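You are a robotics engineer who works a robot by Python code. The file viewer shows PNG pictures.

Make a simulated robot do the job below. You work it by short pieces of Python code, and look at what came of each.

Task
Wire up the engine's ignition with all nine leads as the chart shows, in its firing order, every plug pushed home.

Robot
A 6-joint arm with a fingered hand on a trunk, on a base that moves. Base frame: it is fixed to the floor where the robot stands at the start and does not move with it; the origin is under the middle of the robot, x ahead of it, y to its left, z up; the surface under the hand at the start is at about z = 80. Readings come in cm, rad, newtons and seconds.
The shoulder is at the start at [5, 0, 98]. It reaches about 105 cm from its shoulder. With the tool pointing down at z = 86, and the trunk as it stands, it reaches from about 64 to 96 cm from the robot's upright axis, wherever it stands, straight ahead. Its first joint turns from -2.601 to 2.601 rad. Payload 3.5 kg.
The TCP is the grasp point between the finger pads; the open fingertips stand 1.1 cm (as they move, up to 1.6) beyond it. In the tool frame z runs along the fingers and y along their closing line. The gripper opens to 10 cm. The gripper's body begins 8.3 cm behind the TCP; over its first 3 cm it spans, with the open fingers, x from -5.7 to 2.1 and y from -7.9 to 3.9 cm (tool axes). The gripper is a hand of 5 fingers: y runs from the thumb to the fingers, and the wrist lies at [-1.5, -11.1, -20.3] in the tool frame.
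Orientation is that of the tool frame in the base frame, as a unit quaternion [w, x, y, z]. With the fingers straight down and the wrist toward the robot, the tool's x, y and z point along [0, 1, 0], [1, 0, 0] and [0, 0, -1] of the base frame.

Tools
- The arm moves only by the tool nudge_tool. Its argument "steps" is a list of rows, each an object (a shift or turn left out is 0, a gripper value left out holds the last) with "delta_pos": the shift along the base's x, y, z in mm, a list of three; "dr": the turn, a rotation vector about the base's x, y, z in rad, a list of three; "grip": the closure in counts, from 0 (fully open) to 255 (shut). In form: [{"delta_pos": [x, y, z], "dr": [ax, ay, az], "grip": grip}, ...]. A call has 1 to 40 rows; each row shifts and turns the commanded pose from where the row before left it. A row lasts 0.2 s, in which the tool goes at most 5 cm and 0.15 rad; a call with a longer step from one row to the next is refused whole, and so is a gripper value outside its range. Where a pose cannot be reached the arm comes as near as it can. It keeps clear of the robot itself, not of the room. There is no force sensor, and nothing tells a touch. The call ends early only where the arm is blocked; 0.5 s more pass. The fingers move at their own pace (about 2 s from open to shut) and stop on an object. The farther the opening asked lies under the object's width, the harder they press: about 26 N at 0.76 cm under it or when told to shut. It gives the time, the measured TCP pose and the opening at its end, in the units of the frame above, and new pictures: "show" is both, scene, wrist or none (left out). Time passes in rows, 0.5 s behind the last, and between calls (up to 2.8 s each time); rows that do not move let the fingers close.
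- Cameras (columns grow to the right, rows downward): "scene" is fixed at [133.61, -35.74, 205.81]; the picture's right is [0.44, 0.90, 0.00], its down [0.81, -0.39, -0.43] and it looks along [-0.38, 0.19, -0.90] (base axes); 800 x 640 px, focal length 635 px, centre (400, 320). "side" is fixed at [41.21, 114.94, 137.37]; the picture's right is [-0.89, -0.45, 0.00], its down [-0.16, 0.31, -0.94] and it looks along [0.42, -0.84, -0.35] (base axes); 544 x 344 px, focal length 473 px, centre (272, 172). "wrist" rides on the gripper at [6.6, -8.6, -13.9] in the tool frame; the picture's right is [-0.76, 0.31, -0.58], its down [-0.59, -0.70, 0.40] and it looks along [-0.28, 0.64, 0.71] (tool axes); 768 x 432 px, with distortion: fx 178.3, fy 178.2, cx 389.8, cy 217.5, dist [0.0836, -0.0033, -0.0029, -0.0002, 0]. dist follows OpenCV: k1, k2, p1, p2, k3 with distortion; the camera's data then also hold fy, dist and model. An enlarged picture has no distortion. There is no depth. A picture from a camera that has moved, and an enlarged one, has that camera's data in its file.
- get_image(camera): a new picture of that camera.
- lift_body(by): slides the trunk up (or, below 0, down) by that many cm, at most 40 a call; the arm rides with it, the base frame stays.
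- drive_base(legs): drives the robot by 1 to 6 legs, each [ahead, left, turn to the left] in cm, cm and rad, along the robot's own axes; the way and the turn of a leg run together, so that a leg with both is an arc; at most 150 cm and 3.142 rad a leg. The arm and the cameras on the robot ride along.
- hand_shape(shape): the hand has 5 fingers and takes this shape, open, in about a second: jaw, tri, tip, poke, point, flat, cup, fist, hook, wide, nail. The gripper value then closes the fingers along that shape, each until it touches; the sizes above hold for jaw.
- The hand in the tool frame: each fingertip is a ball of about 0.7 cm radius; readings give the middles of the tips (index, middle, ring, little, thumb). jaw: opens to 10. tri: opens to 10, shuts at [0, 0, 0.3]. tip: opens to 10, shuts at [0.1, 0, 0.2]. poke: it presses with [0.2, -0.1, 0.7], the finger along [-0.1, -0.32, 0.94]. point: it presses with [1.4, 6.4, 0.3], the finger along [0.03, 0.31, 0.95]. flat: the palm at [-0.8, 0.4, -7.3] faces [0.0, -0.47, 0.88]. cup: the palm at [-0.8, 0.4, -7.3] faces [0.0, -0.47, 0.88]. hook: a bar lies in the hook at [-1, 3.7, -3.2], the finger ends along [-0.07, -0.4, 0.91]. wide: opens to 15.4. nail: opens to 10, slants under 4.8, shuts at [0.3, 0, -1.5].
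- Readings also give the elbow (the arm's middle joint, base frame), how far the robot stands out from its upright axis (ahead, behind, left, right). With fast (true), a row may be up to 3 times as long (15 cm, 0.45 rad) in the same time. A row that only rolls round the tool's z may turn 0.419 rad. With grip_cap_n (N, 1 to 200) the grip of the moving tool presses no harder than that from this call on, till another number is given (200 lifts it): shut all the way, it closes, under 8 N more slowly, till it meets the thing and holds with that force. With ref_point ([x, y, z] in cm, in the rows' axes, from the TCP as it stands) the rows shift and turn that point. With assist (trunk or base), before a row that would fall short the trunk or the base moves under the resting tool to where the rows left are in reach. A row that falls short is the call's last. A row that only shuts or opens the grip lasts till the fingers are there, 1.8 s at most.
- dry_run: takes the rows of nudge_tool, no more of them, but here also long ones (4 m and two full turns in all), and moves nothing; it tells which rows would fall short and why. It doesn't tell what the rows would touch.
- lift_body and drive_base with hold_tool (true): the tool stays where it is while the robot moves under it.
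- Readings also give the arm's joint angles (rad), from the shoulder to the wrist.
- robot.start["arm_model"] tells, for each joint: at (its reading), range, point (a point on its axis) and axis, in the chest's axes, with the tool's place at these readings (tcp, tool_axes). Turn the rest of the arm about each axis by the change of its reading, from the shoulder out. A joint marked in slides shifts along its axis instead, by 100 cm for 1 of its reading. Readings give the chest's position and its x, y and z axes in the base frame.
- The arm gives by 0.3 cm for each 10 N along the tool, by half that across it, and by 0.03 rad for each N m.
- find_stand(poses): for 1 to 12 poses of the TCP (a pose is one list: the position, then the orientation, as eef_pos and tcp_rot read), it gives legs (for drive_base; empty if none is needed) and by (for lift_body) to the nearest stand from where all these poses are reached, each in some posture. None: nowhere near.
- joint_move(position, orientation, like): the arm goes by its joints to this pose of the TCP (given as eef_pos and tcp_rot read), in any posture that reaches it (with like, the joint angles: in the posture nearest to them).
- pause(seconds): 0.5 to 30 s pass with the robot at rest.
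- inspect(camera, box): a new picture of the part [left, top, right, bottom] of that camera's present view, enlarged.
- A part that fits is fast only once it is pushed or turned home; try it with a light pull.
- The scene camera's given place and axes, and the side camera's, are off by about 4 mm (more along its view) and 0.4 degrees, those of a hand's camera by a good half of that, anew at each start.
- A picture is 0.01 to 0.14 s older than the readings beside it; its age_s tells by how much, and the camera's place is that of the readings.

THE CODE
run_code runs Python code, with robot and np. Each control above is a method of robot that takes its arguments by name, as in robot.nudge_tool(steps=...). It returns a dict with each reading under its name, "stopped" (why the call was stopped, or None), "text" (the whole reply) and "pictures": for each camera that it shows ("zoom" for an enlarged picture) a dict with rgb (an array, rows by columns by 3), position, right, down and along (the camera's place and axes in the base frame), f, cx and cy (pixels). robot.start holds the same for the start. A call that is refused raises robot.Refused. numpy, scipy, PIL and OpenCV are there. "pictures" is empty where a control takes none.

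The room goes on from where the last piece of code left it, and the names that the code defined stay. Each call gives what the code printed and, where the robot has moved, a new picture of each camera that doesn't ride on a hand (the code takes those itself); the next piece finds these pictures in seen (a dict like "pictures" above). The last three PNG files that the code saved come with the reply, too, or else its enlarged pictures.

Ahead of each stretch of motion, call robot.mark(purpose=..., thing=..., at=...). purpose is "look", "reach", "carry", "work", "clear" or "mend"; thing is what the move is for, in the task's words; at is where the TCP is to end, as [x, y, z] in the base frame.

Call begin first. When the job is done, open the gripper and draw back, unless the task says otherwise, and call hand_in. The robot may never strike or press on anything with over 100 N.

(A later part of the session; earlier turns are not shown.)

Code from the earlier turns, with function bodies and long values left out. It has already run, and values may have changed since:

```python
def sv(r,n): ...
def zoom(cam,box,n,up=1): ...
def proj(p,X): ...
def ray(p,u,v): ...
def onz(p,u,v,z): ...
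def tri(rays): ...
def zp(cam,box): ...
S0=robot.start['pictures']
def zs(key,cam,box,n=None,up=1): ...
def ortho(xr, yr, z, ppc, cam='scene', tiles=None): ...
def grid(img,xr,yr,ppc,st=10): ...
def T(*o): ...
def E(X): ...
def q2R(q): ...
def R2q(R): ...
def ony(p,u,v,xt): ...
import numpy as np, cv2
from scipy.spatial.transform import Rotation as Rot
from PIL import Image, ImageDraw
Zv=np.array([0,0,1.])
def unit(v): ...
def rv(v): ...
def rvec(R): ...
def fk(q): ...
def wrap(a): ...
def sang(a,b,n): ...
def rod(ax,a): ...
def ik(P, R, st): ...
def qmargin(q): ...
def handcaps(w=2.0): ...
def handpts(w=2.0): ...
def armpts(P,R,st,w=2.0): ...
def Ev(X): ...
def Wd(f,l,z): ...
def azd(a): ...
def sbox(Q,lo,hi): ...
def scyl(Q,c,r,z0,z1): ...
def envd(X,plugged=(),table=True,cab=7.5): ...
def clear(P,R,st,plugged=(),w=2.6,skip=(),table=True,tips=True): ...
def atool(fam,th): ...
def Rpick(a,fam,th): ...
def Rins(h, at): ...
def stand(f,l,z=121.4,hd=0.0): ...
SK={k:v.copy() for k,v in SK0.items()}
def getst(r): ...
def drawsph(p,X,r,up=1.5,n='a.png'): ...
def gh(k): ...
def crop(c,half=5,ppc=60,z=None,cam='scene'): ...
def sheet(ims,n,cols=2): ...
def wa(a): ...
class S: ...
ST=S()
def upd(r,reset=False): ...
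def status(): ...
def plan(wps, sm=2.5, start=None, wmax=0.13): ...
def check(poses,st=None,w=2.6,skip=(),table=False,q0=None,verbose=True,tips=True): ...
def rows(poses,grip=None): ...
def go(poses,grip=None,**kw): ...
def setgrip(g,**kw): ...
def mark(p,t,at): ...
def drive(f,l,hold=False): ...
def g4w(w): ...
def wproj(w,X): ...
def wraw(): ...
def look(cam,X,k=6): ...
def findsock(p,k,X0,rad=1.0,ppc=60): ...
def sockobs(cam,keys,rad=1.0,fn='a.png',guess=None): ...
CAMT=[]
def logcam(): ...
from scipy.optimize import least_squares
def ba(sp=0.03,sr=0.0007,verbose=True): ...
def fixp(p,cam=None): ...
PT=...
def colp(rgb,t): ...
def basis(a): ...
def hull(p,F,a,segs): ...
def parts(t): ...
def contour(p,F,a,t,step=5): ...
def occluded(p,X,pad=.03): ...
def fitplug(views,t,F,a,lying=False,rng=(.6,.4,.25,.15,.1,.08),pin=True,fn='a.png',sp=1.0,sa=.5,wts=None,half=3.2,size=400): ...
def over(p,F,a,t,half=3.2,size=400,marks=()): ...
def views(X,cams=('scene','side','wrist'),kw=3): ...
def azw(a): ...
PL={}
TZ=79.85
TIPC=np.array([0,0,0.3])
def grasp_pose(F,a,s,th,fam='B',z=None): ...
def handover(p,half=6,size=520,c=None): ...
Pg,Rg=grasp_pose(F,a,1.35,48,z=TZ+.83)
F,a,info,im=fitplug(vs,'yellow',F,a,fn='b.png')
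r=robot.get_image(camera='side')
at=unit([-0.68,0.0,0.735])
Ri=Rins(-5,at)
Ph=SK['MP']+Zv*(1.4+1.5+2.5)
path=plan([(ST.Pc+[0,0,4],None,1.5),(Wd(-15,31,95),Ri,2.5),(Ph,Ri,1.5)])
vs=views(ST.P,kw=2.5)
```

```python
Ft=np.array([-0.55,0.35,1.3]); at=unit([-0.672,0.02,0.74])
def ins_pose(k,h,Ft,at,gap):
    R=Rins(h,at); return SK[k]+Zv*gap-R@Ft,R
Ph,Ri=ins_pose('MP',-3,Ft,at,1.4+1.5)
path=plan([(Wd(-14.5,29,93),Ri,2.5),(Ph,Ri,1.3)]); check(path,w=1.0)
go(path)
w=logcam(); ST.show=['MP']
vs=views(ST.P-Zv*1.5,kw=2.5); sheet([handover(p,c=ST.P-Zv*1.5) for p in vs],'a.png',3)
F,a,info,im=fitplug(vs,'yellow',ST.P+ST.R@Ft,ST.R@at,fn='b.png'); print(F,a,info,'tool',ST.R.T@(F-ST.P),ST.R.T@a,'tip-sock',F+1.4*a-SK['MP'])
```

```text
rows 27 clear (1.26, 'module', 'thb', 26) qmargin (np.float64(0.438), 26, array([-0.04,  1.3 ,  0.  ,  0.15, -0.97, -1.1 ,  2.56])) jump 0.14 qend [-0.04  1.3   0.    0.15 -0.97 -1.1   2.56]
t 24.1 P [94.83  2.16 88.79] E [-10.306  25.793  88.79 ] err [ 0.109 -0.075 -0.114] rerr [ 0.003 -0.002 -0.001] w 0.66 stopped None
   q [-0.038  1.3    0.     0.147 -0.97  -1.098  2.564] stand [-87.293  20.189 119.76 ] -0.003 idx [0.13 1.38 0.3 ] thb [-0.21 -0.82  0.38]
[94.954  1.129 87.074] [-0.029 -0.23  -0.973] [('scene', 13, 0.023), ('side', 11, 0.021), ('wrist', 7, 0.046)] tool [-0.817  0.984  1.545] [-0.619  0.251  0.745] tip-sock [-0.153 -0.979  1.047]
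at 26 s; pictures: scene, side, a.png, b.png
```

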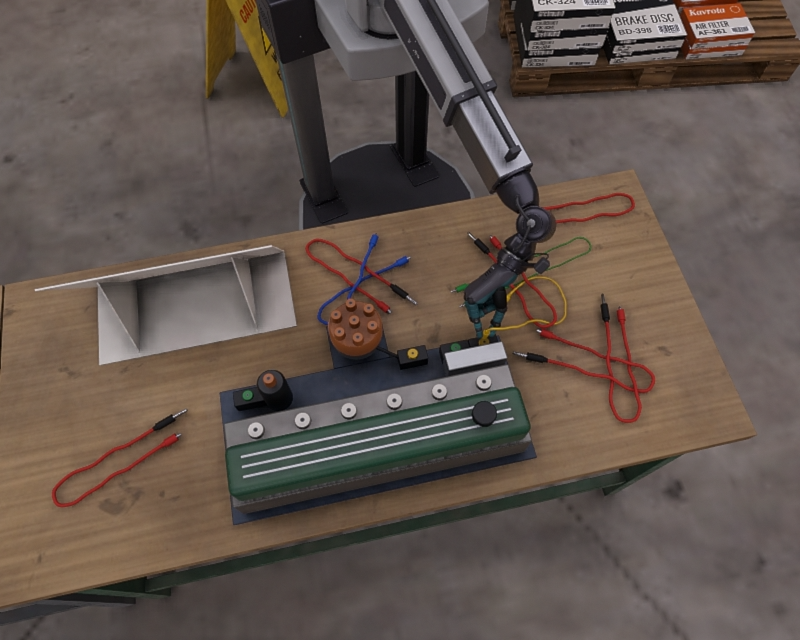

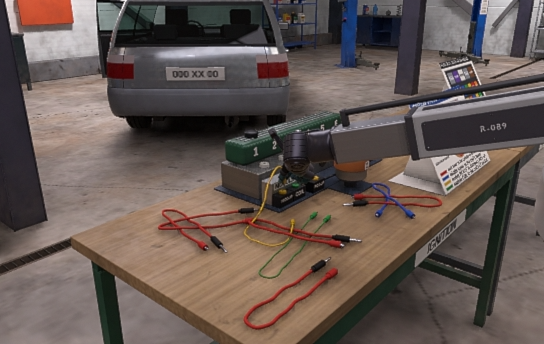

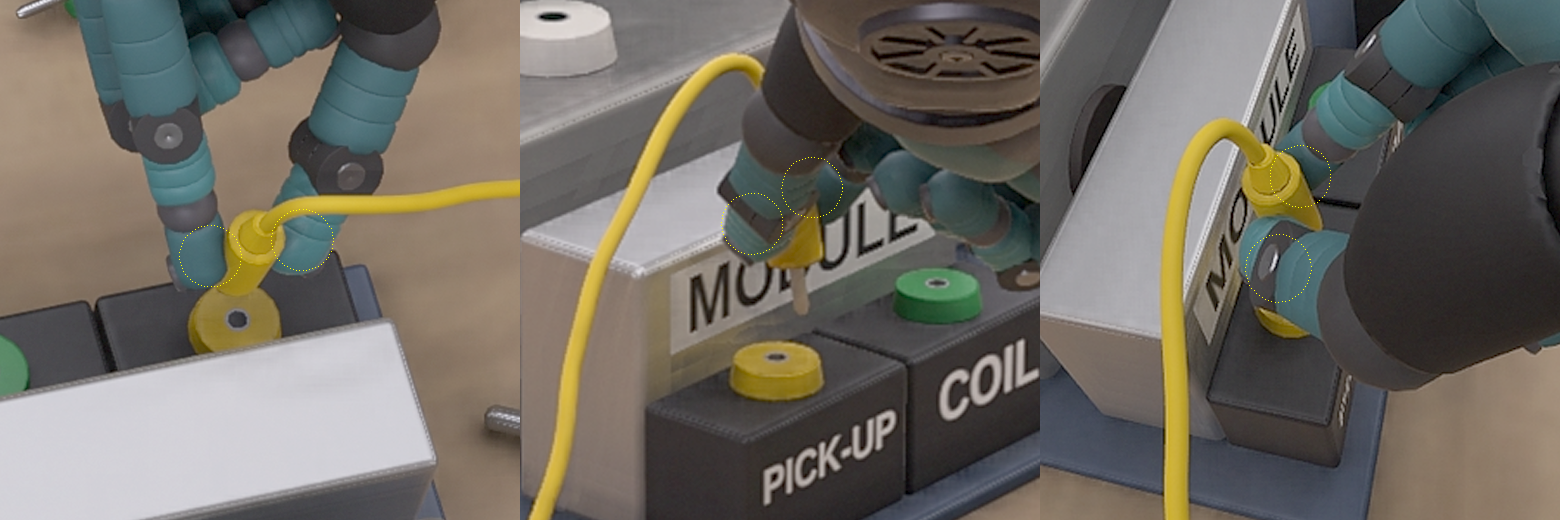

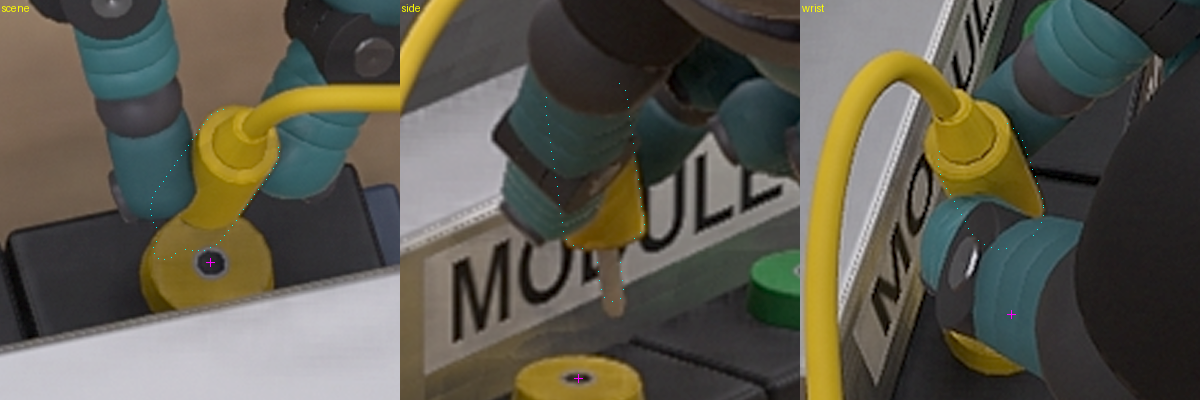

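```python
lib6=r'''
def sub(p,c,half,size):
    sc=p['f']/((c-p['position'])@p['along']); uc=proj(p,c)[0]; k=size/(2*half*sc)
    M=np.array([[k,0,size/2-k*uc[0]+.5*k-.5],[0,k,size/2-k*uc[1]+.5*k-.5]]); q={a:p[a] for a in('position','right','down','along','cam')}
    q['rgb']=cv2.warpAffine(p['rgb'],M,(size,size),flags=cv2.INTER_CUBIC); q['f']=p['f']*k; q['cx']=(p['cx']-uc[0])*k+size/2; q['cy']=(p['cy']-uc[1])*k+size/2; return q
def pv(c,half=3,size=520,cams=('scene','side','wrist'),kw=4,vs=None):
    vs=vs or views(c,cams,kw); ST.pv=[sub(p,np.array(c,float),half,size) for p in vs]; ST.pvs=size; return ST.pv
def show(fn='a.png',plug=None,pts=(),gam=.65):
    ims=[]
    for p in ST.pv:
        im=Image.fromarray(np.clip(255*(p['rgb']/255.)**gam,0,255).astype(np.uint8)); dr=ImageDraw.Draw(im)
        if plug is not None:
            F,a,t=plug; d=PT[t]; u,v=basis(a); th=np.linspace(0,2*np.pi,28,endpoint=False); ring=np.outer(np.cos(th),u)+np.outer(np.sin(th),v)
            for s,r in ((0,d['rb']),(-d['Lb'],d['rb'])): dr.point([tuple(x) for x in proj(p,F+s*a+r*ring)],fill=(0,255,255))
            X,uv=hull(p,F,a,parts(t)['pin']); seg=np.roll(uv,-1,0)-uv
            for q,s in zip(uv,seg):
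                n=max(1,int(np.linalg.norm(s)/5)); dr.point([tuple(q+s*i/n) for i in range(n)],fill=(0,255,255))
        for X in pts:
            u,v=proj(p,X)[0]; dr.line([(u-4,v),(u+4,v)],fill=(255,0,255)); dr.line([(u,v-4),(u,v+4)],fill=(255,0,255))
        dr.text((2,2),p['cam'],fill=(255,255,0)); ims.append(im)
    sheet(ims,fn,len(ims))
def pray(u,v): i=int(u//ST.pvs); return ray(ST.pv[i],u-i*ST.pvs+.5,v+.5)
def pickfit(picks,F,a,sp=1.0,sa=.3):
    # picks: (s along the axis from the front face, or None for 'somewhere on the axis', u, v)
    F=np.array(F,float);a=unit(a);u_,v_=basis(a); rays=[pray(u,v) for s,u,v in picks]
    def res(x):
        F2=F+x[:3];a2=unit(a+x[3]*u_+x[4]*v_); r=[]
        for (s,_,_),(o,d) in zip(picks,rays):
            if s is None: r.append([(F2-o)@unit(np.cross(a2,d))/.03])
            else: r.append(np.cross(F2+s*a2-o,d)/.03)
        return np.r_[np.concatenate(r),x[:3]/sp,x[3:]/sa]
    s=least_squares(res,np.zeros(5)); x=s.x; F2=F+x[:3];a2=unit(a+x[3]*u_+x[4]*v_)
    print('resid',[round(float(abs((F2-o)@unit(np.cross(a2,d))) if s_ is None else np.linalg.norm(np.cross(F2+s_*a2-o,d))),2) for (s_,_,_),(o,d) in zip(picks,rays)])
    return F2,a2
'''
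open('lib6.py','w').write(lib6); exec(lib6)
pv(F+Zv*.3,3.0); show('a.png')
```

```text
at 28 s; pictures: a.png
```

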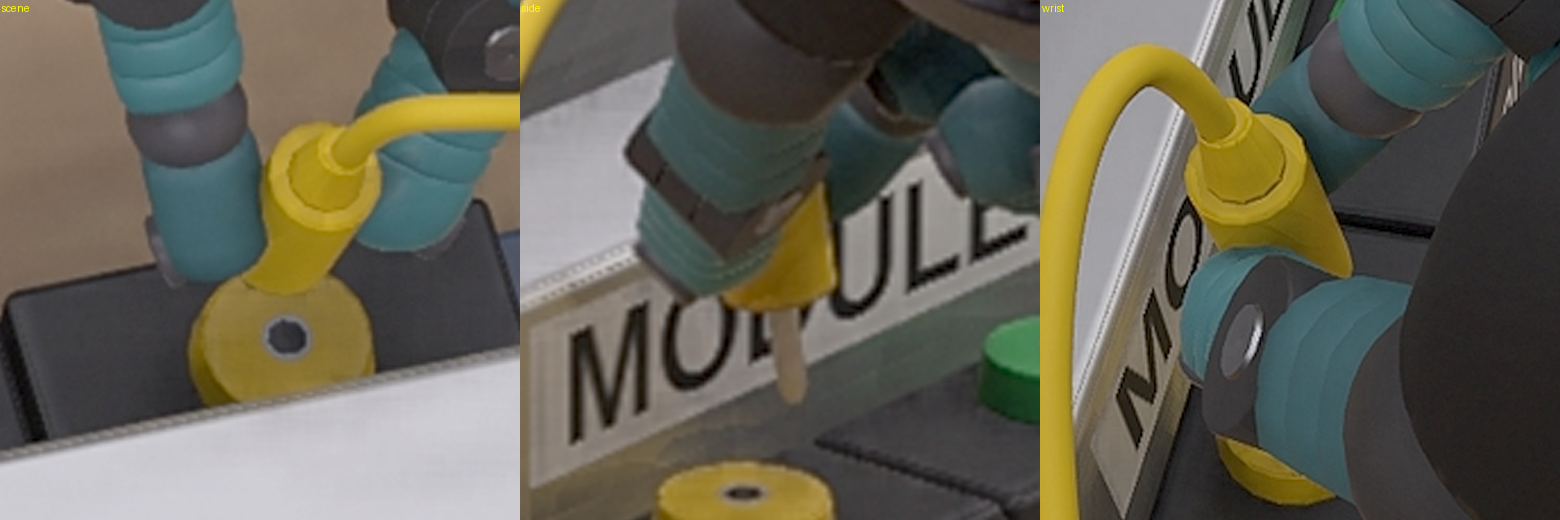

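```python
F,a=pickfit([(-2.45,321,177),(-3.35,339,152),(0,288,245),(1.4,793,404),(None,785,312),(0,779,287),(-2.45,1246,167),(-3.35,1226,122)],ST.P+ST.R@Ft,ST.R@at)
print(F,a,'tool',ST.R.T@(F-ST.P),ST.R.T@a,'tip-sock',F+1.4*a-SK['MP'])
show('a.png',(F,a,'yellow'),[SK['MP']])
xr=(55,125);yr=(-10,55)
def top(xr,yr,z=80.3,ppc=14,fn='b.png',st=5):
    c=np.array([[x,y,z] for x in xr for y in yr]); uv=proj(S0['scene'],c); lo=np.clip(uv.min(0),0,[800,640]);hi=np.clip(uv.max(0),0,[800,640])
    w,h=(200,160) if ppc<=22 else (133,106)
    tl=[fixp(zp('scene',[min(u,800-w),min(v,640-h),min(u,800-w)+w,min(v,640-h)+h]),'scene') for u in range(int(lo[0]),int(hi[0]),w-6) for v in range(int(lo[1]),int(hi[1]),h-6)]
    im=grid(ortho(xr,yr,z,ppc,tiles=tl),xr,yr,ppc,st); im.save(fn); return im
top(xr,yr,st=10);
```

```text
resid [0.05, 0.1, 0.1, 0.08, 0.05, 0.06, 0.13, 0.05]
[94.796  1.54  87.263] [-0.154  0.015 -0.988] tool [-0.9    0.637  1.225] [-0.776  0.056  0.628] tip-sock [-0.486 -0.223  1.215]
at 28 s; pictures: a.png, b.png
```

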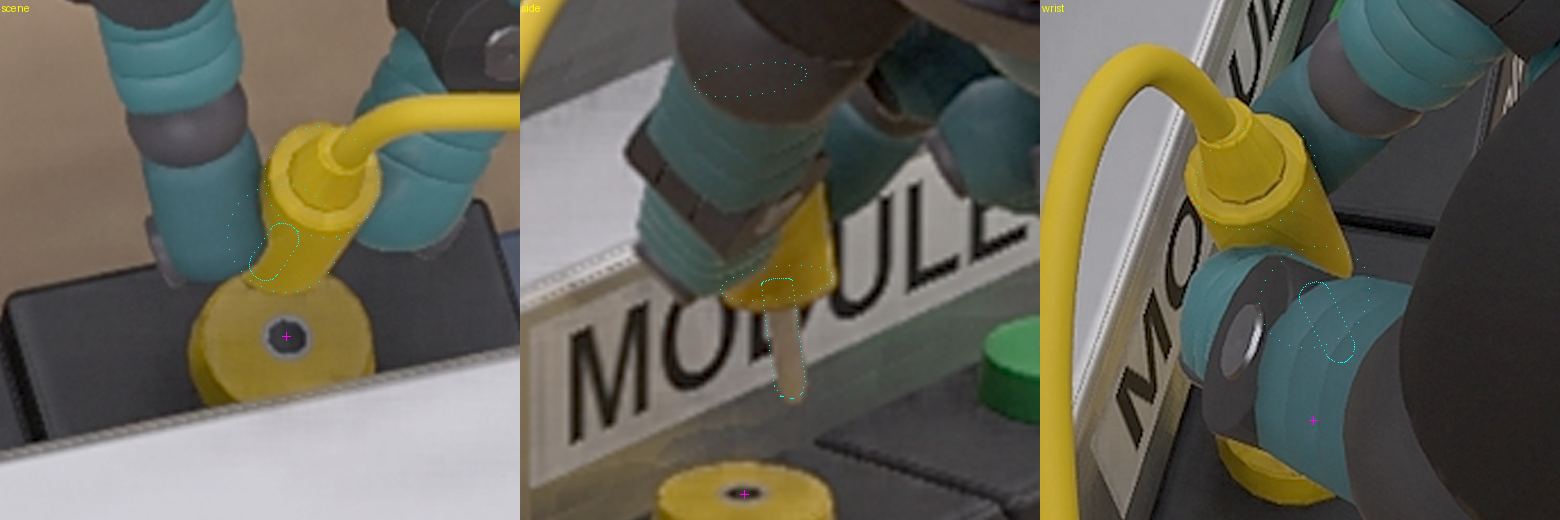

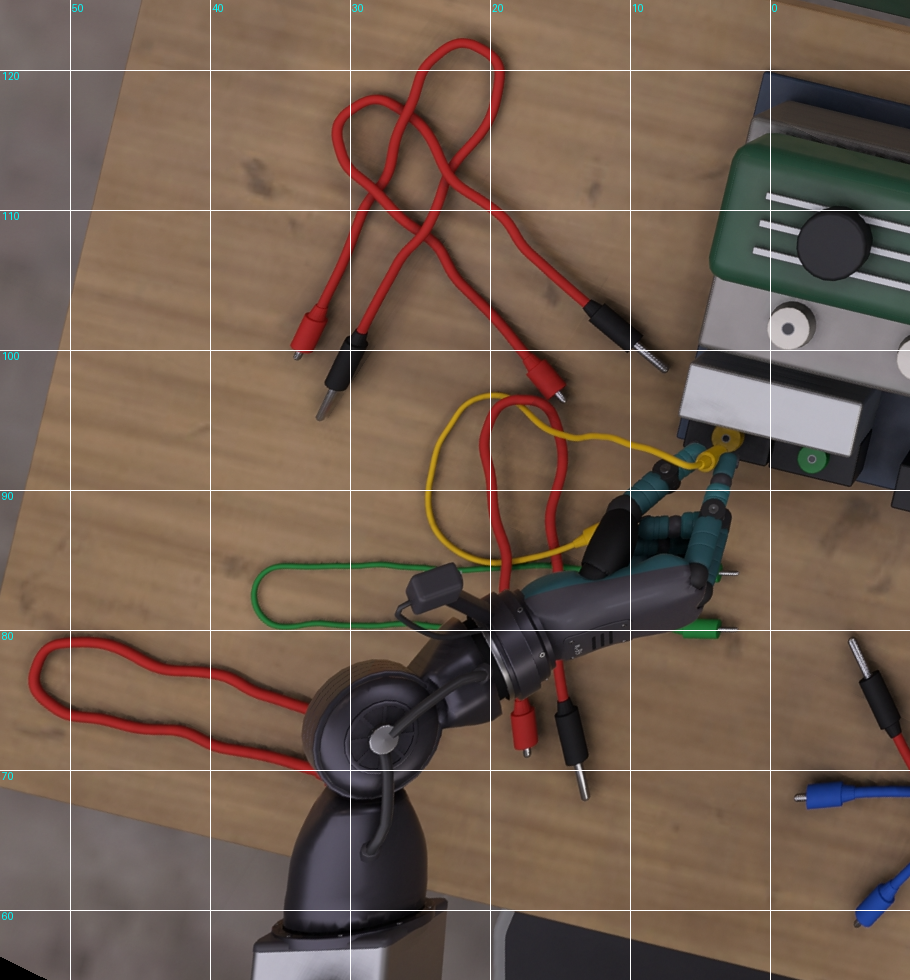

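```python
def align(F,a,t,k,gap,frac=1.0):
    # new commanded pose that puts the pin tip 'gap' over socket k with the plug upright
    tip=F+PT[t]['Lp']*a; ax=np.cross(a,-Zv); D=rv(unit(ax)*np.arcsin(np.linalg.norm(ax))*frac) if np.linalg.norm(ax)>1e-6 else np.eye(3)
    tgt=SK[k]+Zv*gap; P2=tgt+D@(ST.Pc-tip); R2=D@ST.Rc
    ST.Ft=ST.Rc.T@(F-ST.Pc); ST.at=ST.Rc.T@a
    return P2,R2
def plugnow(): return ST.Pc+ST.Rc@ST.Ft,ST.Rc@ST.at
P2,R2=align(F,a,'yellow','MP',0.3)
path=plan([(P2,R2,0.5)],sm=1.5,wmax=.06); check(path,w=0.8)
go(path); logcam()
F,a=plugnow(); pv(F+Zv*.3,3.0); show('a.png',(F,a,'yellow'),[SK['MP']])
```

```text
rows 5 clear (0.92, 'module', 'thb', 4) qmargin (np.float64(0.221), 4, array([-0.05,  1.25,  0.  ,  0.14, -1.1 , -1.01,  2.78])) jump 0.07 qend [-0.05  1.25  0.    0.14 -1.1  -1.01  2.78]
t 29.3 P [94.82  2.47 87.93] E [-10.389  26.092  87.93 ] err [ 0.081 -0.036 -0.034] rerr [ 0.006  0.003 -0.001] w 0.65 stopped None
   q [-0.051  1.248  0.     0.136 -1.093 -1.011  2.775] stand [-87.295  20.198 119.76 ] -0.003 idx [0.23 1.46 0.4 ] thb [-0.17 -0.75  0.34]
at 29 s; pictures: scene, side, a.png
```

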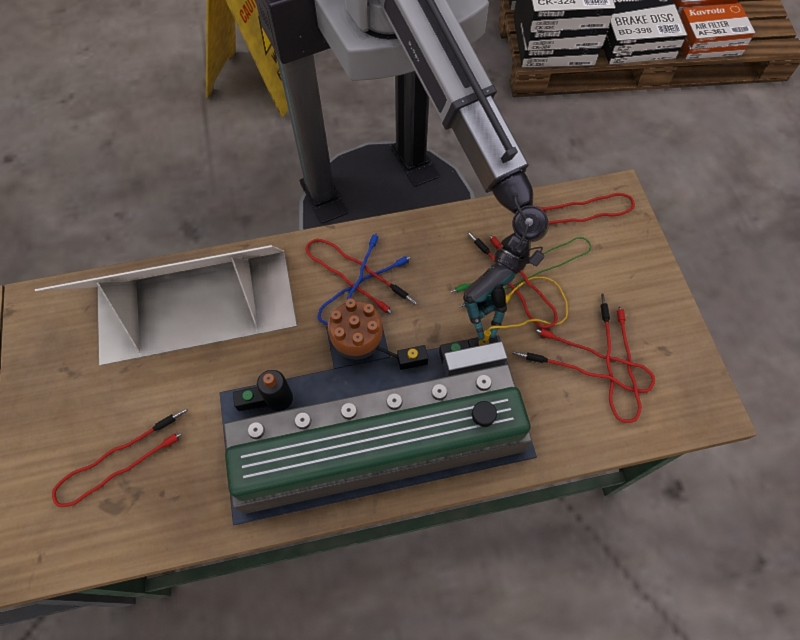

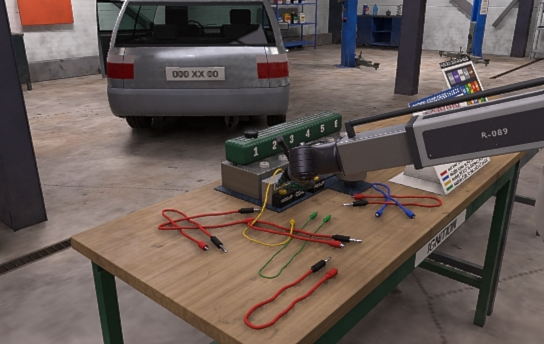

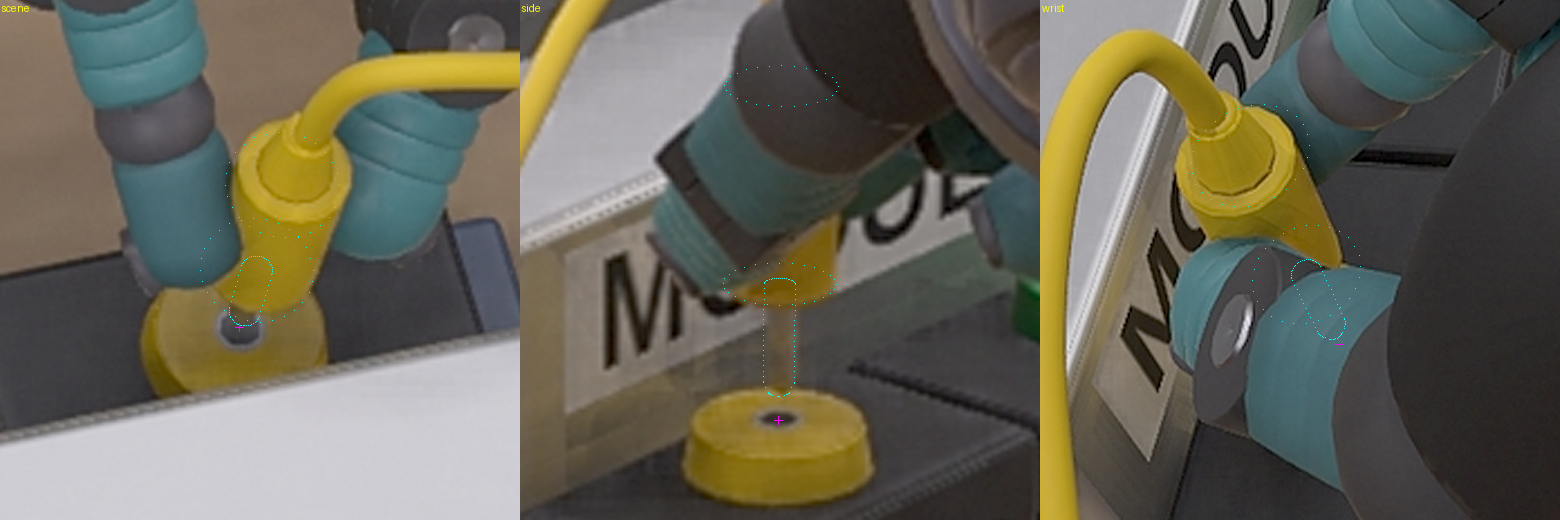

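```python
mark('work','push yellow plug into module PICK-UP',ST.Pc-Zv*1.9)
go(plan([(ST.Pc-Zv*1.9,None,0.35)],sm=1.5)); logcam()
F,a=plugnow(); pv(SK['MP']+Zv*1,3.0); show('a.png',(SK['MP'],-Zv,'yellow'),[SK['MP']])
```

```text
t 31.1 P [94.82  2.46 86.57] E [-10.386  26.082  86.57 ] err [ 0.081 -0.046  0.506] rerr [-0.    -0.001  0.   ] w 0.85 stopped None
   q [-0.051  1.223  0.     0.141 -1.112 -0.998  2.803] stand [-87.388  20.197 119.8  ] -0.003 idx [0.23 1.46 0.4 ] thb [ 0.14 -0.66  0.18]
at 31 s; pictures: scene, side, a.png
```

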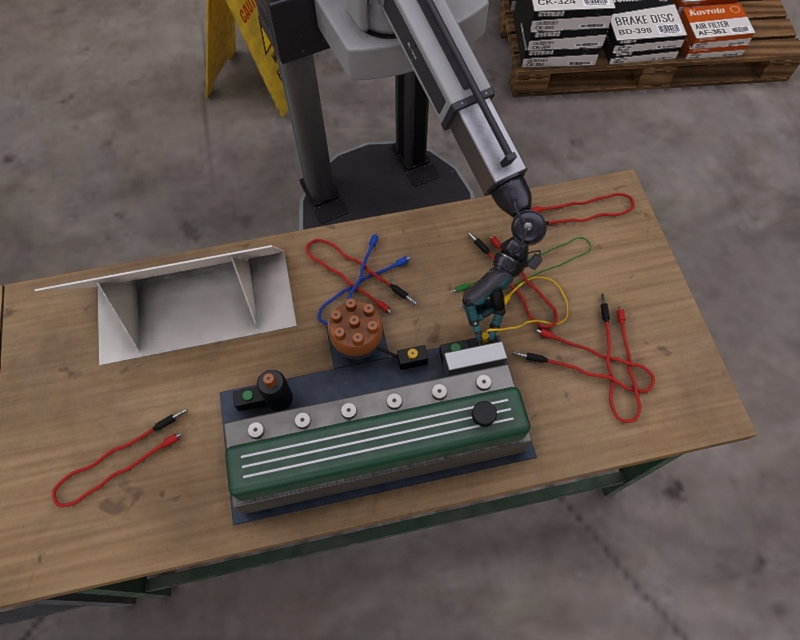

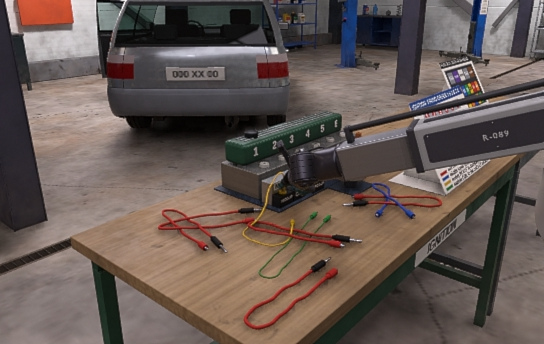

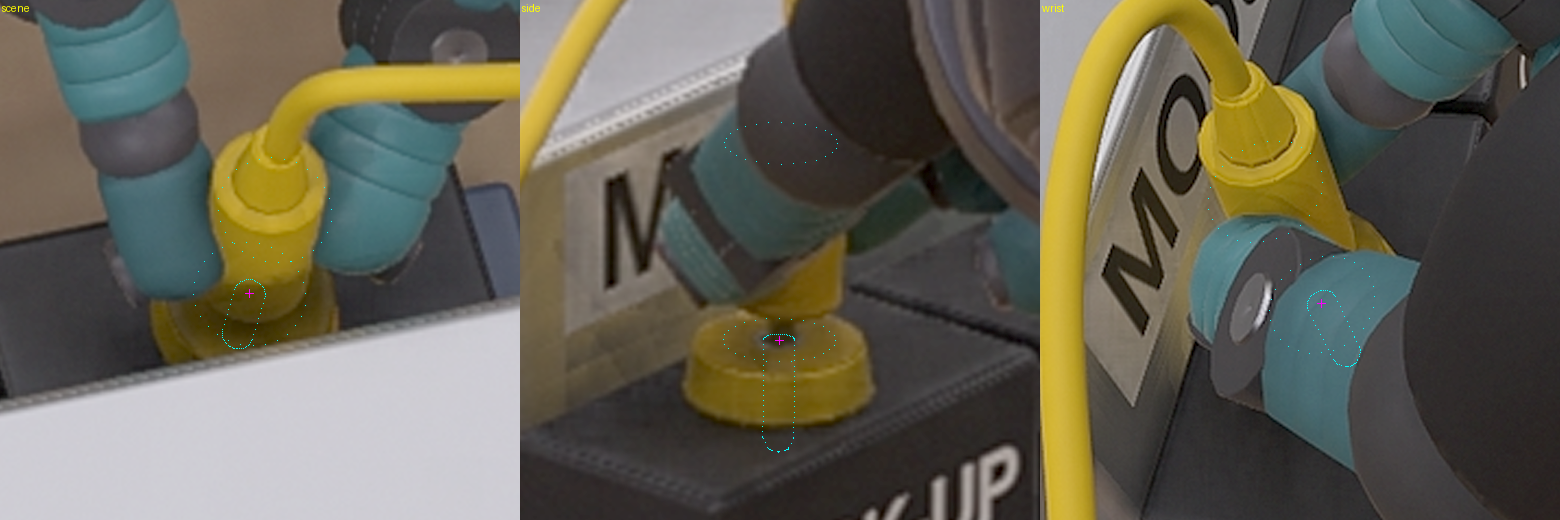

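```python
go(plan([(ST.Pc-Zv*0.5,None,0.25)],sm=1.0)); logcam()
pv(SK['MP']+Zv*1,3.0); show('a.png',(SK['MP'],-Zv,'yellow'),[SK['MP']])
print([np.round(c[2],2) for c in CAMT[-4:]])
```

```text
t 32.0 P [94.91  2.37 85.97] E [-10.278  26.016  85.97 ] err [ 0.171 -0.136  0.406] rerr [-0.003 -0.     0.001] w 0.79 stopped None
   q [-0.051  1.215  0.     0.143 -1.117 -0.995  2.812] stand [-87.412  20.212 119.79 ] -0.003 idx [0.23 1.46 0.4 ] thb [ 0.18 -0.59  0.17]
[array([  6.7 ,  -8.3 , -13.64]), array([  6.78,  -8.55, -13.67]), array([  7.01,  -8.28, -14.04]), array([  6.94,  -8.35, -13.85])]
at 32 s; pictures: scene, side, a.png
```

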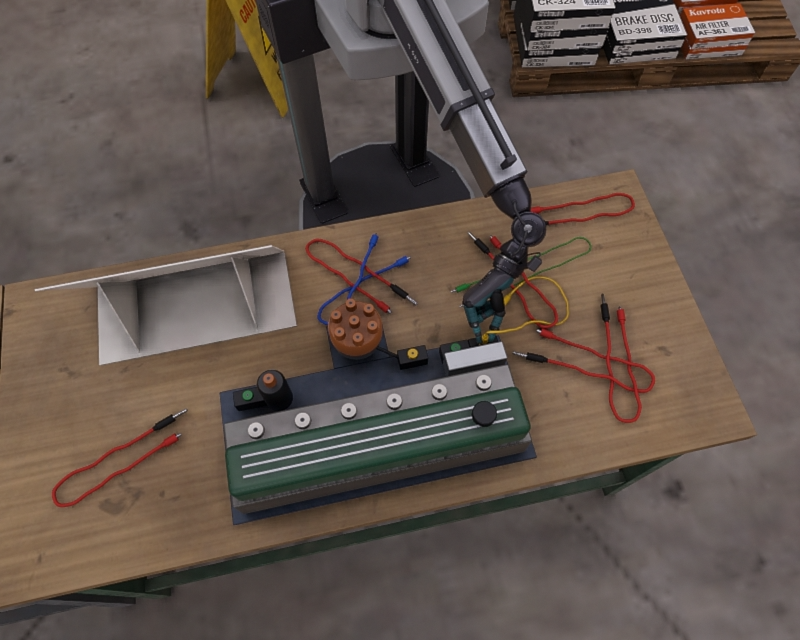

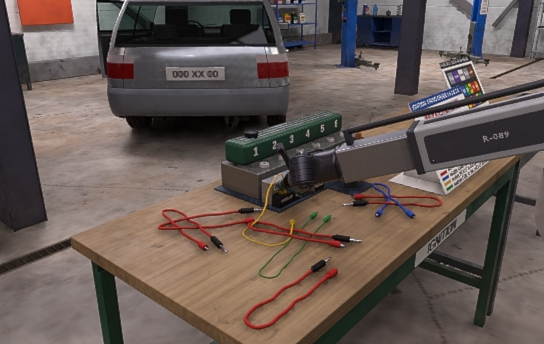

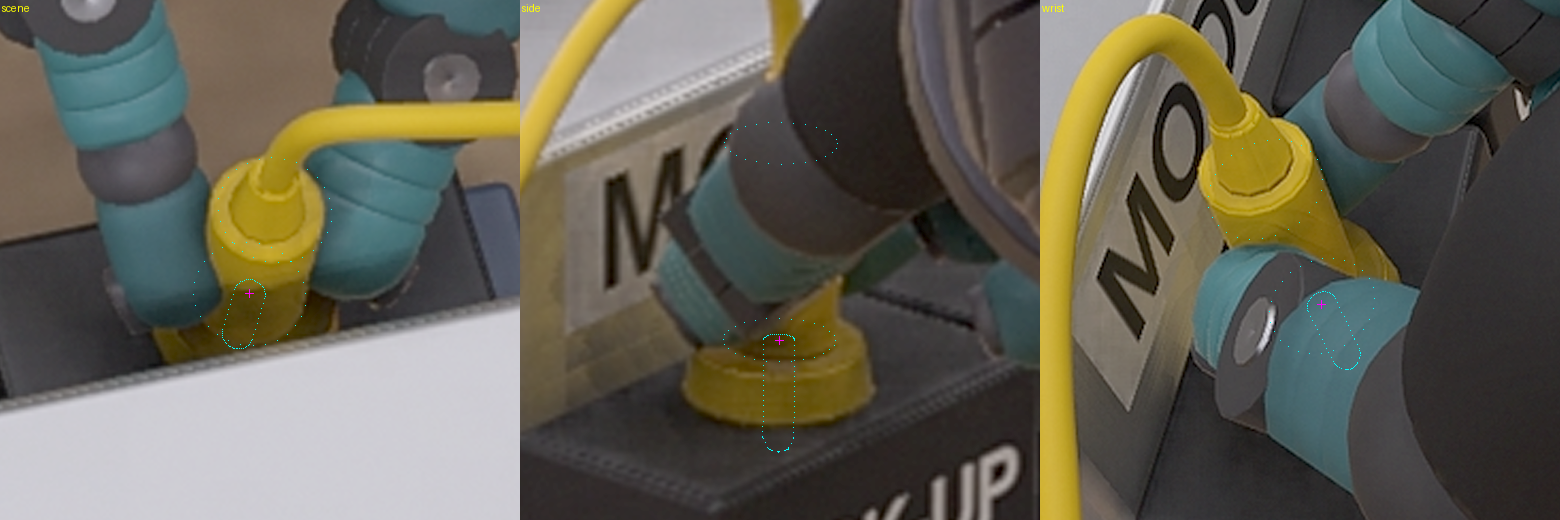

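```python
go(plan([(ST.Pc-Zv*0.2,None,0.2)],sm=1.0)); pA=pv(SK['MP']+Zv*1,2.0,cams=('side',))[0]
go(plan([(ST.Pc+Zv*0.8,None,0.3)],sm=1.0)); pB=pv(SK['MP']+Zv*1,2.0,cams=('side','scene'))
ST.pv=[pA]+pB; show('a.png',(SK['MP'],-Zv,'yellow'),[SK['MP']])
```

```text
t 32.6 P [94.91  2.34 85.95] E [-10.271  25.987  85.95 ] err [ 0.171 -0.166  0.586] rerr [-0.    -0.002  0.001] w 0.81 stopped None
   q [-0.049  1.215  0.     0.143 -1.119 -0.993  2.812] stand [-87.443  20.214 119.8  ] -0.003 idx [0.23 1.46 0.4 ] thb [ 0.18 -0.59  0.17]
t 33.8 P [95.05  2.4  86.09] E [-10.149  26.078  86.09 ] err [ 0.311 -0.106 -0.074] rerr [ 0.003  0.001 -0.001] w 0.68 stopped None
   q [-0.049  1.22   0.     0.143 -1.112 -0.993  2.805] stand [-87.325  20.109 119.69 ] -0.003 idx [0.09 1.43 0.36] thb [-0.08 -0.57  0.36]
at 34 s; pictures: scene, side, a.png
```

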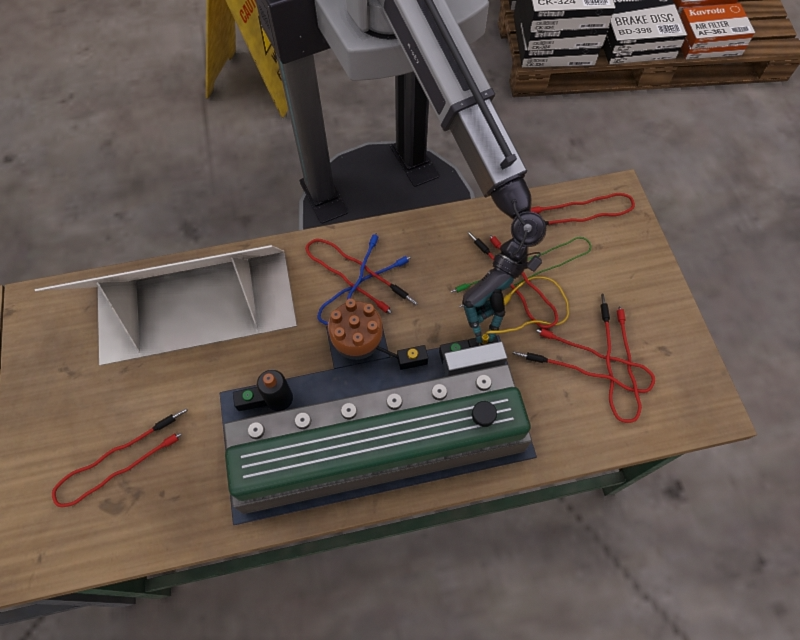

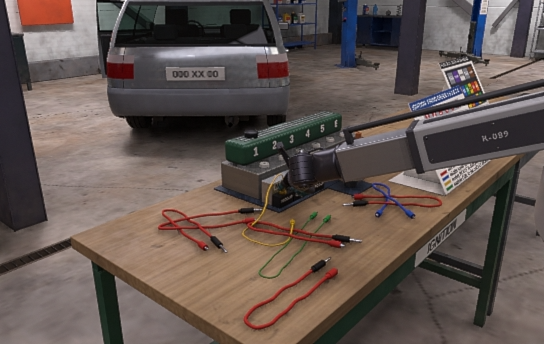

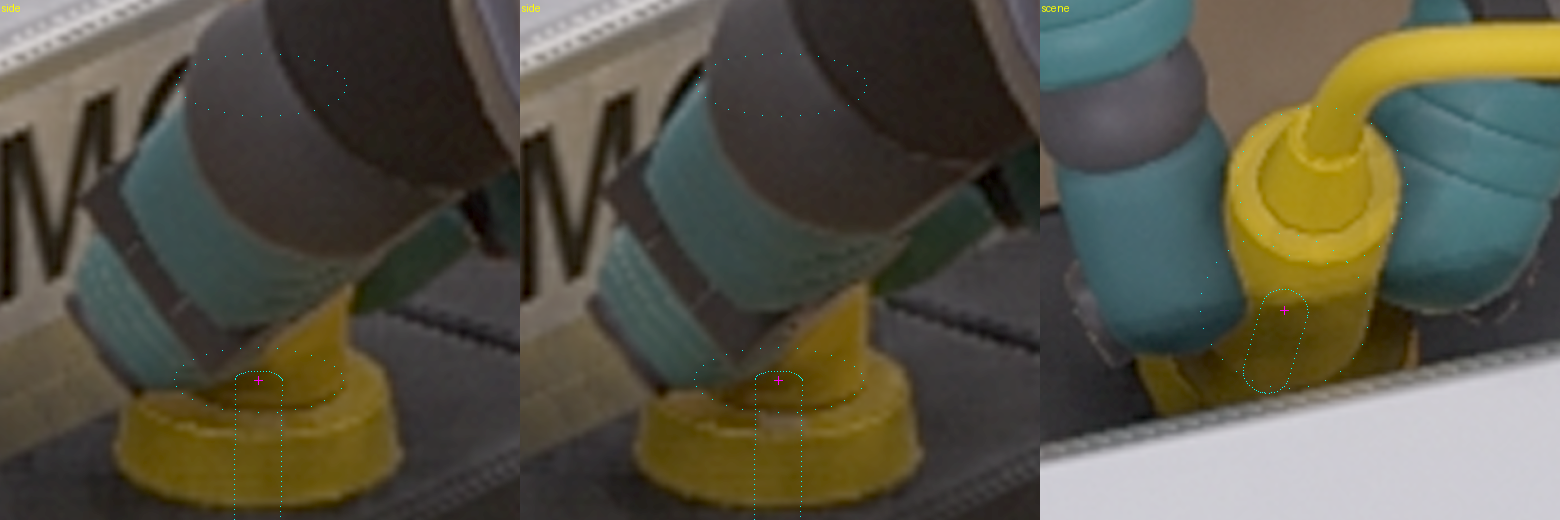

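```python
mark('clear','yellow plug in module PICK-UP',ST.Pc-4*ST.Rc[:,2]+Zv*2)
setgrip(g4w(2.6)); ST.plugged.append('MP'); ST.show=[]
X=onz(fixp(S0['side'],'side'),293,223,80.6); print(X)
pv(X,5,kw=2.5); show('a.png')
print(ST.tips)
```

```text
t 35.3 P [94.88  2.15 86.07] E [-10.255  25.795  86.07 ] err [ 0.141 -0.356 -0.094] rerr [ 0.003  0.001 -0.001] w 2.84 stopped None
   q [-0.047  1.22   0.     0.141 -1.112 -0.993  2.805] stand [-87.321  20.089 119.69 ] -0.003 idx [0.04 2.19 0.43] thb [-0.02 -2.09  0.31]
[87.231 11.641 80.6  ]
[[ 0.04  2.19  0.43]
 [-0.77 -1.36 -3.56]
 [-2.27 -1.71 -4.19]
 [-3.32 -1.64 -5.09]
 [-0.02 -2.09  0.31]]
at 35 s; pictures: scene, side, a.png
```

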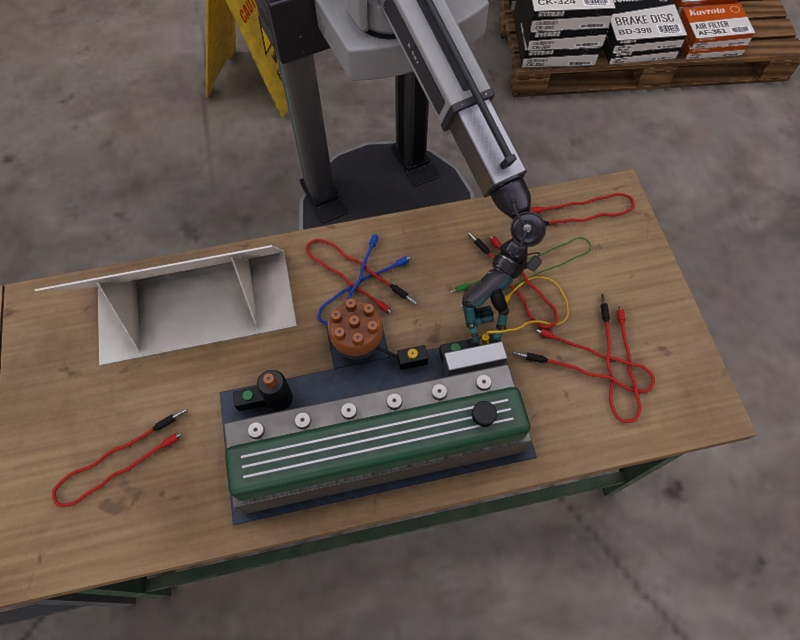

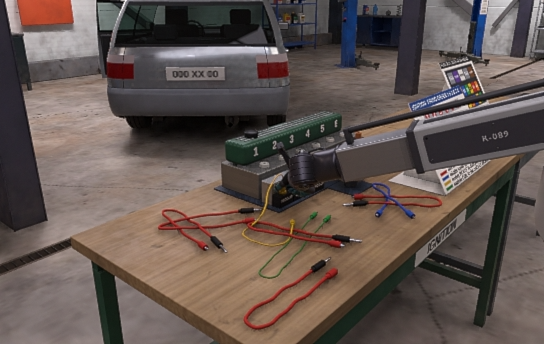

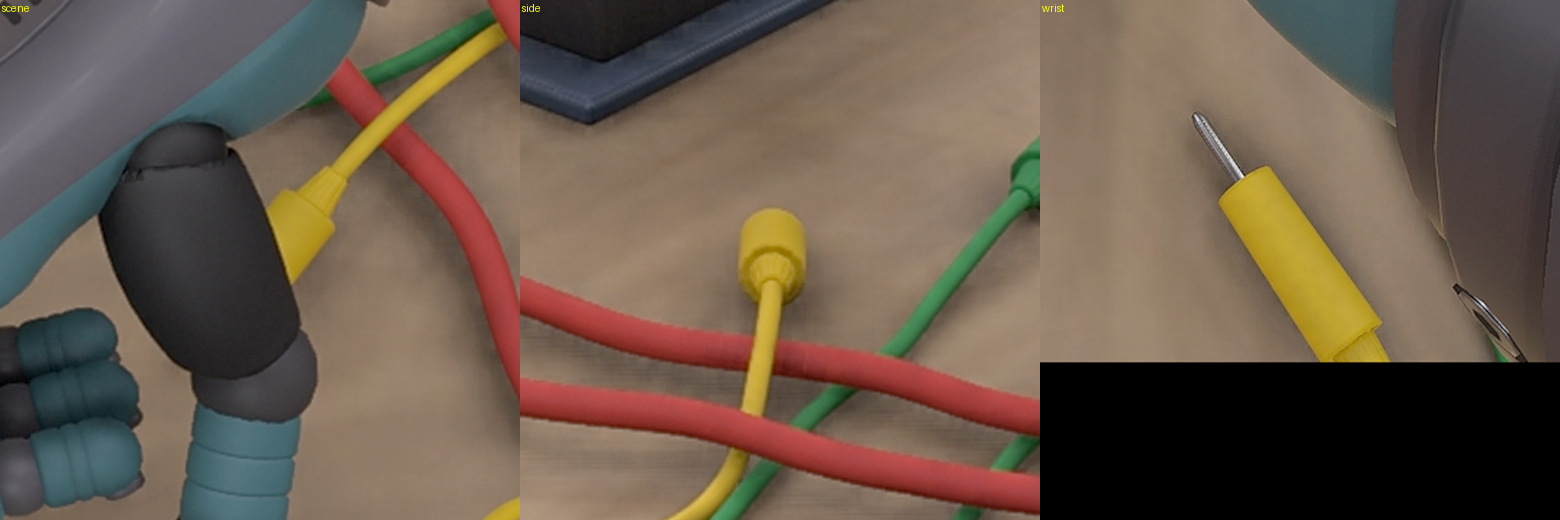

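```python
F,a,info,im=fitplug(views([87.5,11,80.6],kw=2.5),'yellow',[87.8,10.5,80.5],wa(-66),lying=.5,fn=None); print(F,a,azw(a),info); PL['Y2']=(F,a)
ZT=TZ+0.92
Pg,Rg=grasp_pose(F,a,1.35,52,z=ZT)
back=ST.Pc-3.0*ST.Rc[:,2]+Zv*.8
path=plan([(back,None,1.5),(Pg+[0,0,9],Rg,2.5),(Pg+[0,0,2.5],Rg,2)]); check(path,w=2.7,skip=('pMP',))
go(path); logcam()
n=sockobs('wrist',['MC','DP','C1','C2'],fn=None); print([(o['k'],int(o['s'])) for o in n])
vs=views(F,kw=2.5)
F,a,info,im=fitplug(vs,'yellow',F,a,lying=1.0,fn=None); print(F,a,info); PL['Y2']=(F,a)
sheet([handover(p,size=400) for p in vs]+im,'a.png',3)
```

```text
[87.818 10.559 80.387] [ 0.388 -0.891 -0.236] -66.44167015165861 [('scene', 11, 0.04), ('side', 19, 0.028), ('wrist', 77, 0.026)]
rows 28 clear (0.97, 'sMP', 'idx', 0) qmargin (np.float64(0.122), 21, array([-0.06,  1.3 ,  0.  ,  0.02, -0.7 , -0.48,  0.11])) jump 0.22 qend [-0.07  1.19  0.    0.05 -0.7  -0.42 -0.04]
t 41.4 P [87.55 11.81 83.51] E [-19.643  33.471  83.51 ] err [ 0.331 -0.122  0.005] rerr [-0.003 -0.007 -0.004] w 2.47 stopped None
   q [-0.07   1.194  0.     0.049 -0.714 -0.422 -0.03 ] stand [-87.34   20.085 119.69 ] -0.003 idx [-0.02  1.97  0.36] thb [-0.02 -2.09  0.31]
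[('MC', 33), ('DP', 0), ('C1', 4), ('C2', 1)]
[87.817 10.746 80.479] [ 0.412 -0.889 -0.198] [('scene', 46, 0.023), ('side', 20, 0.025), ('wrist', 27, 0.015)]
at 41 s; pictures: scene, side, a.png
```

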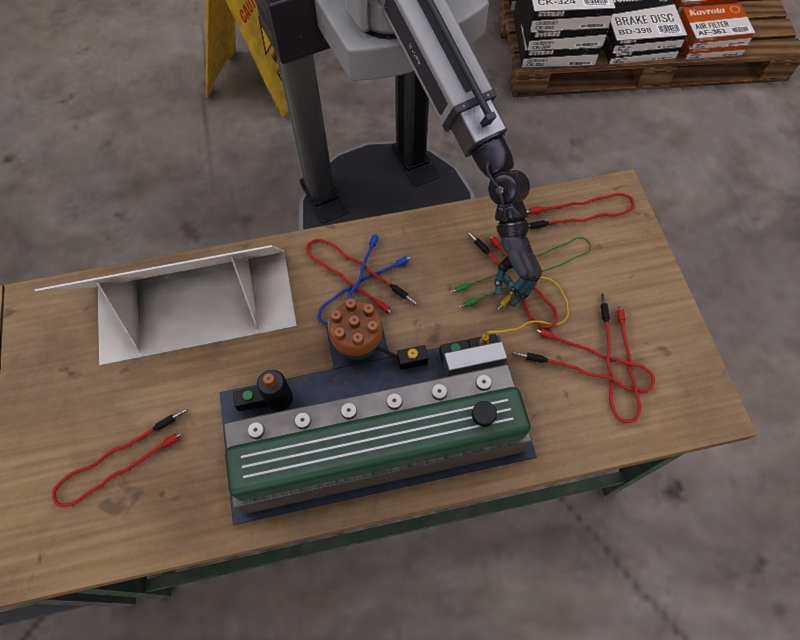

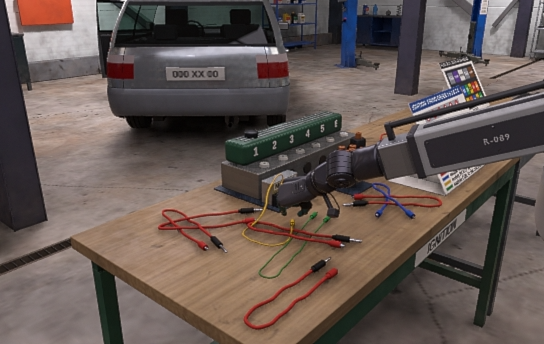

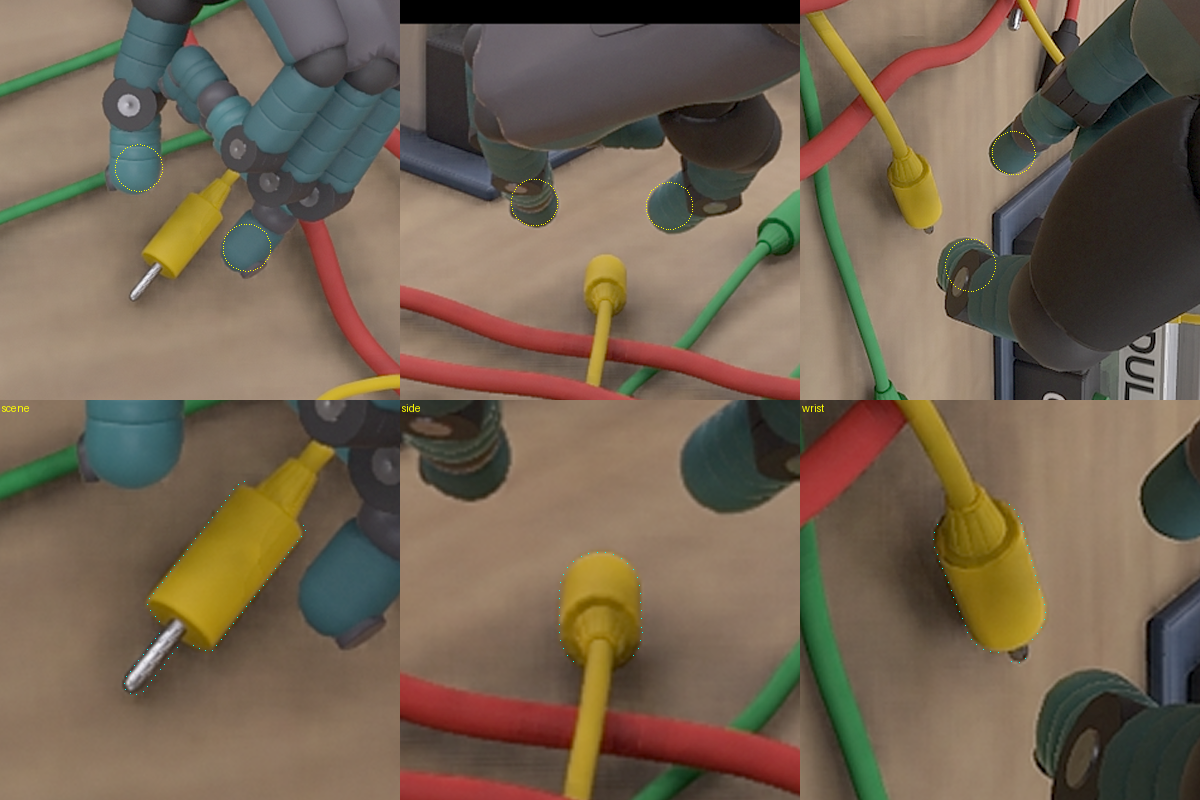

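```python
lib7=r'''
def anchor(k=0.7):
    # free air only: move my record of the commanded pose toward the two pose readings
    w=logcam(); C=np.stack([w[a] for a in('right','down','along')],1)
    tm=np.mean([c[0] for c in CAMT],0); Rm=Rot.from_matrix([c[1] for c in CAMT]).mean().as_matrix()
    R2=Rot.from_matrix(C@Rm.T).as_matrix(); Rr=rv(rvec(R2@ST.R.T)/2)@ST.R; P2=w['position']-Rr@tm; Pm=(P2+ST.P)/2
    ST.Pc=ST.Pc+k*(Pm-ST.Pc); ST.Rc=rv(k*rvec(Rr@ST.Rc.T))@ST.Rc
    print('anchor: cam-tcp',P2-ST.P,'Pc',ST.Pc)
def pinch(F,a,s,th,t,fam='B',w=None,dz=0.0):
    z=max((F-s*a)[2]+.08,TZ+.9)+dz; Pg,Rg=grasp_pose(F,a,s,th,fam,z=z)
    go(plan([(Pg,Rg,0.9)],sm=1.5),grip=None if w is None else g4w(w))
    r=robot.nudge_tool(steps=[{'grip':255},{},{},{}]); upd(r); status()
    ST.at=Rg.T@a; ST.Ft=Rg.T@(F-Pg); ST.Ft[1]=.35; ST.t=t
'''
open('lib7.py','w').write(lib7); exec(lib7)
anchor()
mark('reach','yellow lead, second plug',F-1.35*a)
pinch(F,a,1.35,54,'yellow')
print(ST.Ft,ST.at)
F,a=plugnow(); pv(F-a*.8,3.0); show('a.png',(F,a,'yellow'))
Ph,Ri=ins_pose('DP',-22,ST.Ft,ST.at,1.4+1.5)
path=plan([(ST.Pc+[0,0,4],None,1.5),(Wd(-17,19,96),Ri,2.5),(Ph+Zv*2,Ri,1.5),(Ph,Ri,1.3)]); check(path,w=1.0)
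```

```text
anchor: cam-tcp [-0.098 -0.027  0.079] Pc [87.416 11.837 83.536]
t 42.8 P [87.13 12.16 81.02] E [-20.133  33.713  81.02 ] err [-0.045  0.029 -0.027] rerr [ 0.001  0.004 -0.001] w 2.47 stopped None
   q [-0.091  1.131  0.     0.054 -0.951 -0.382  0.161] stand [-87.371  20.087 119.7  ] -0.003 idx [-0.02  1.97  0.36] thb [-0.16 -2.08  0.32]
t 44.5 P [87.18 12.14 80.99] E [-20.08   33.705  80.99 ] err [ 0.005  0.009 -0.057] rerr [ 0.    -0.     0.001] w 0.88 stopped None
   q [-0.089  1.131  0.     0.054 -0.955 -0.379  0.164] stand [-87.352  20.092 119.69 ] -0.003 idx [0.11 1.21 0.24] thb [-0.18 -0.87  0.24]
[-0.739  0.35   1.451] [-0.588 -0.     0.809]
rows 36 clear (2.88, 'dist', 'mid', 35) qmargin (np.float64(0.165), 6, array([-0.1 ,  1.19,  0.  ,  0.03, -1.2 , -0.51,  0.7 ])) jump 0.22 qend [ 0.16  1.34  0.    0.18 -0.9  -1.27  2.5 ]
at 44 s; pictures: scene, side, a.png
```

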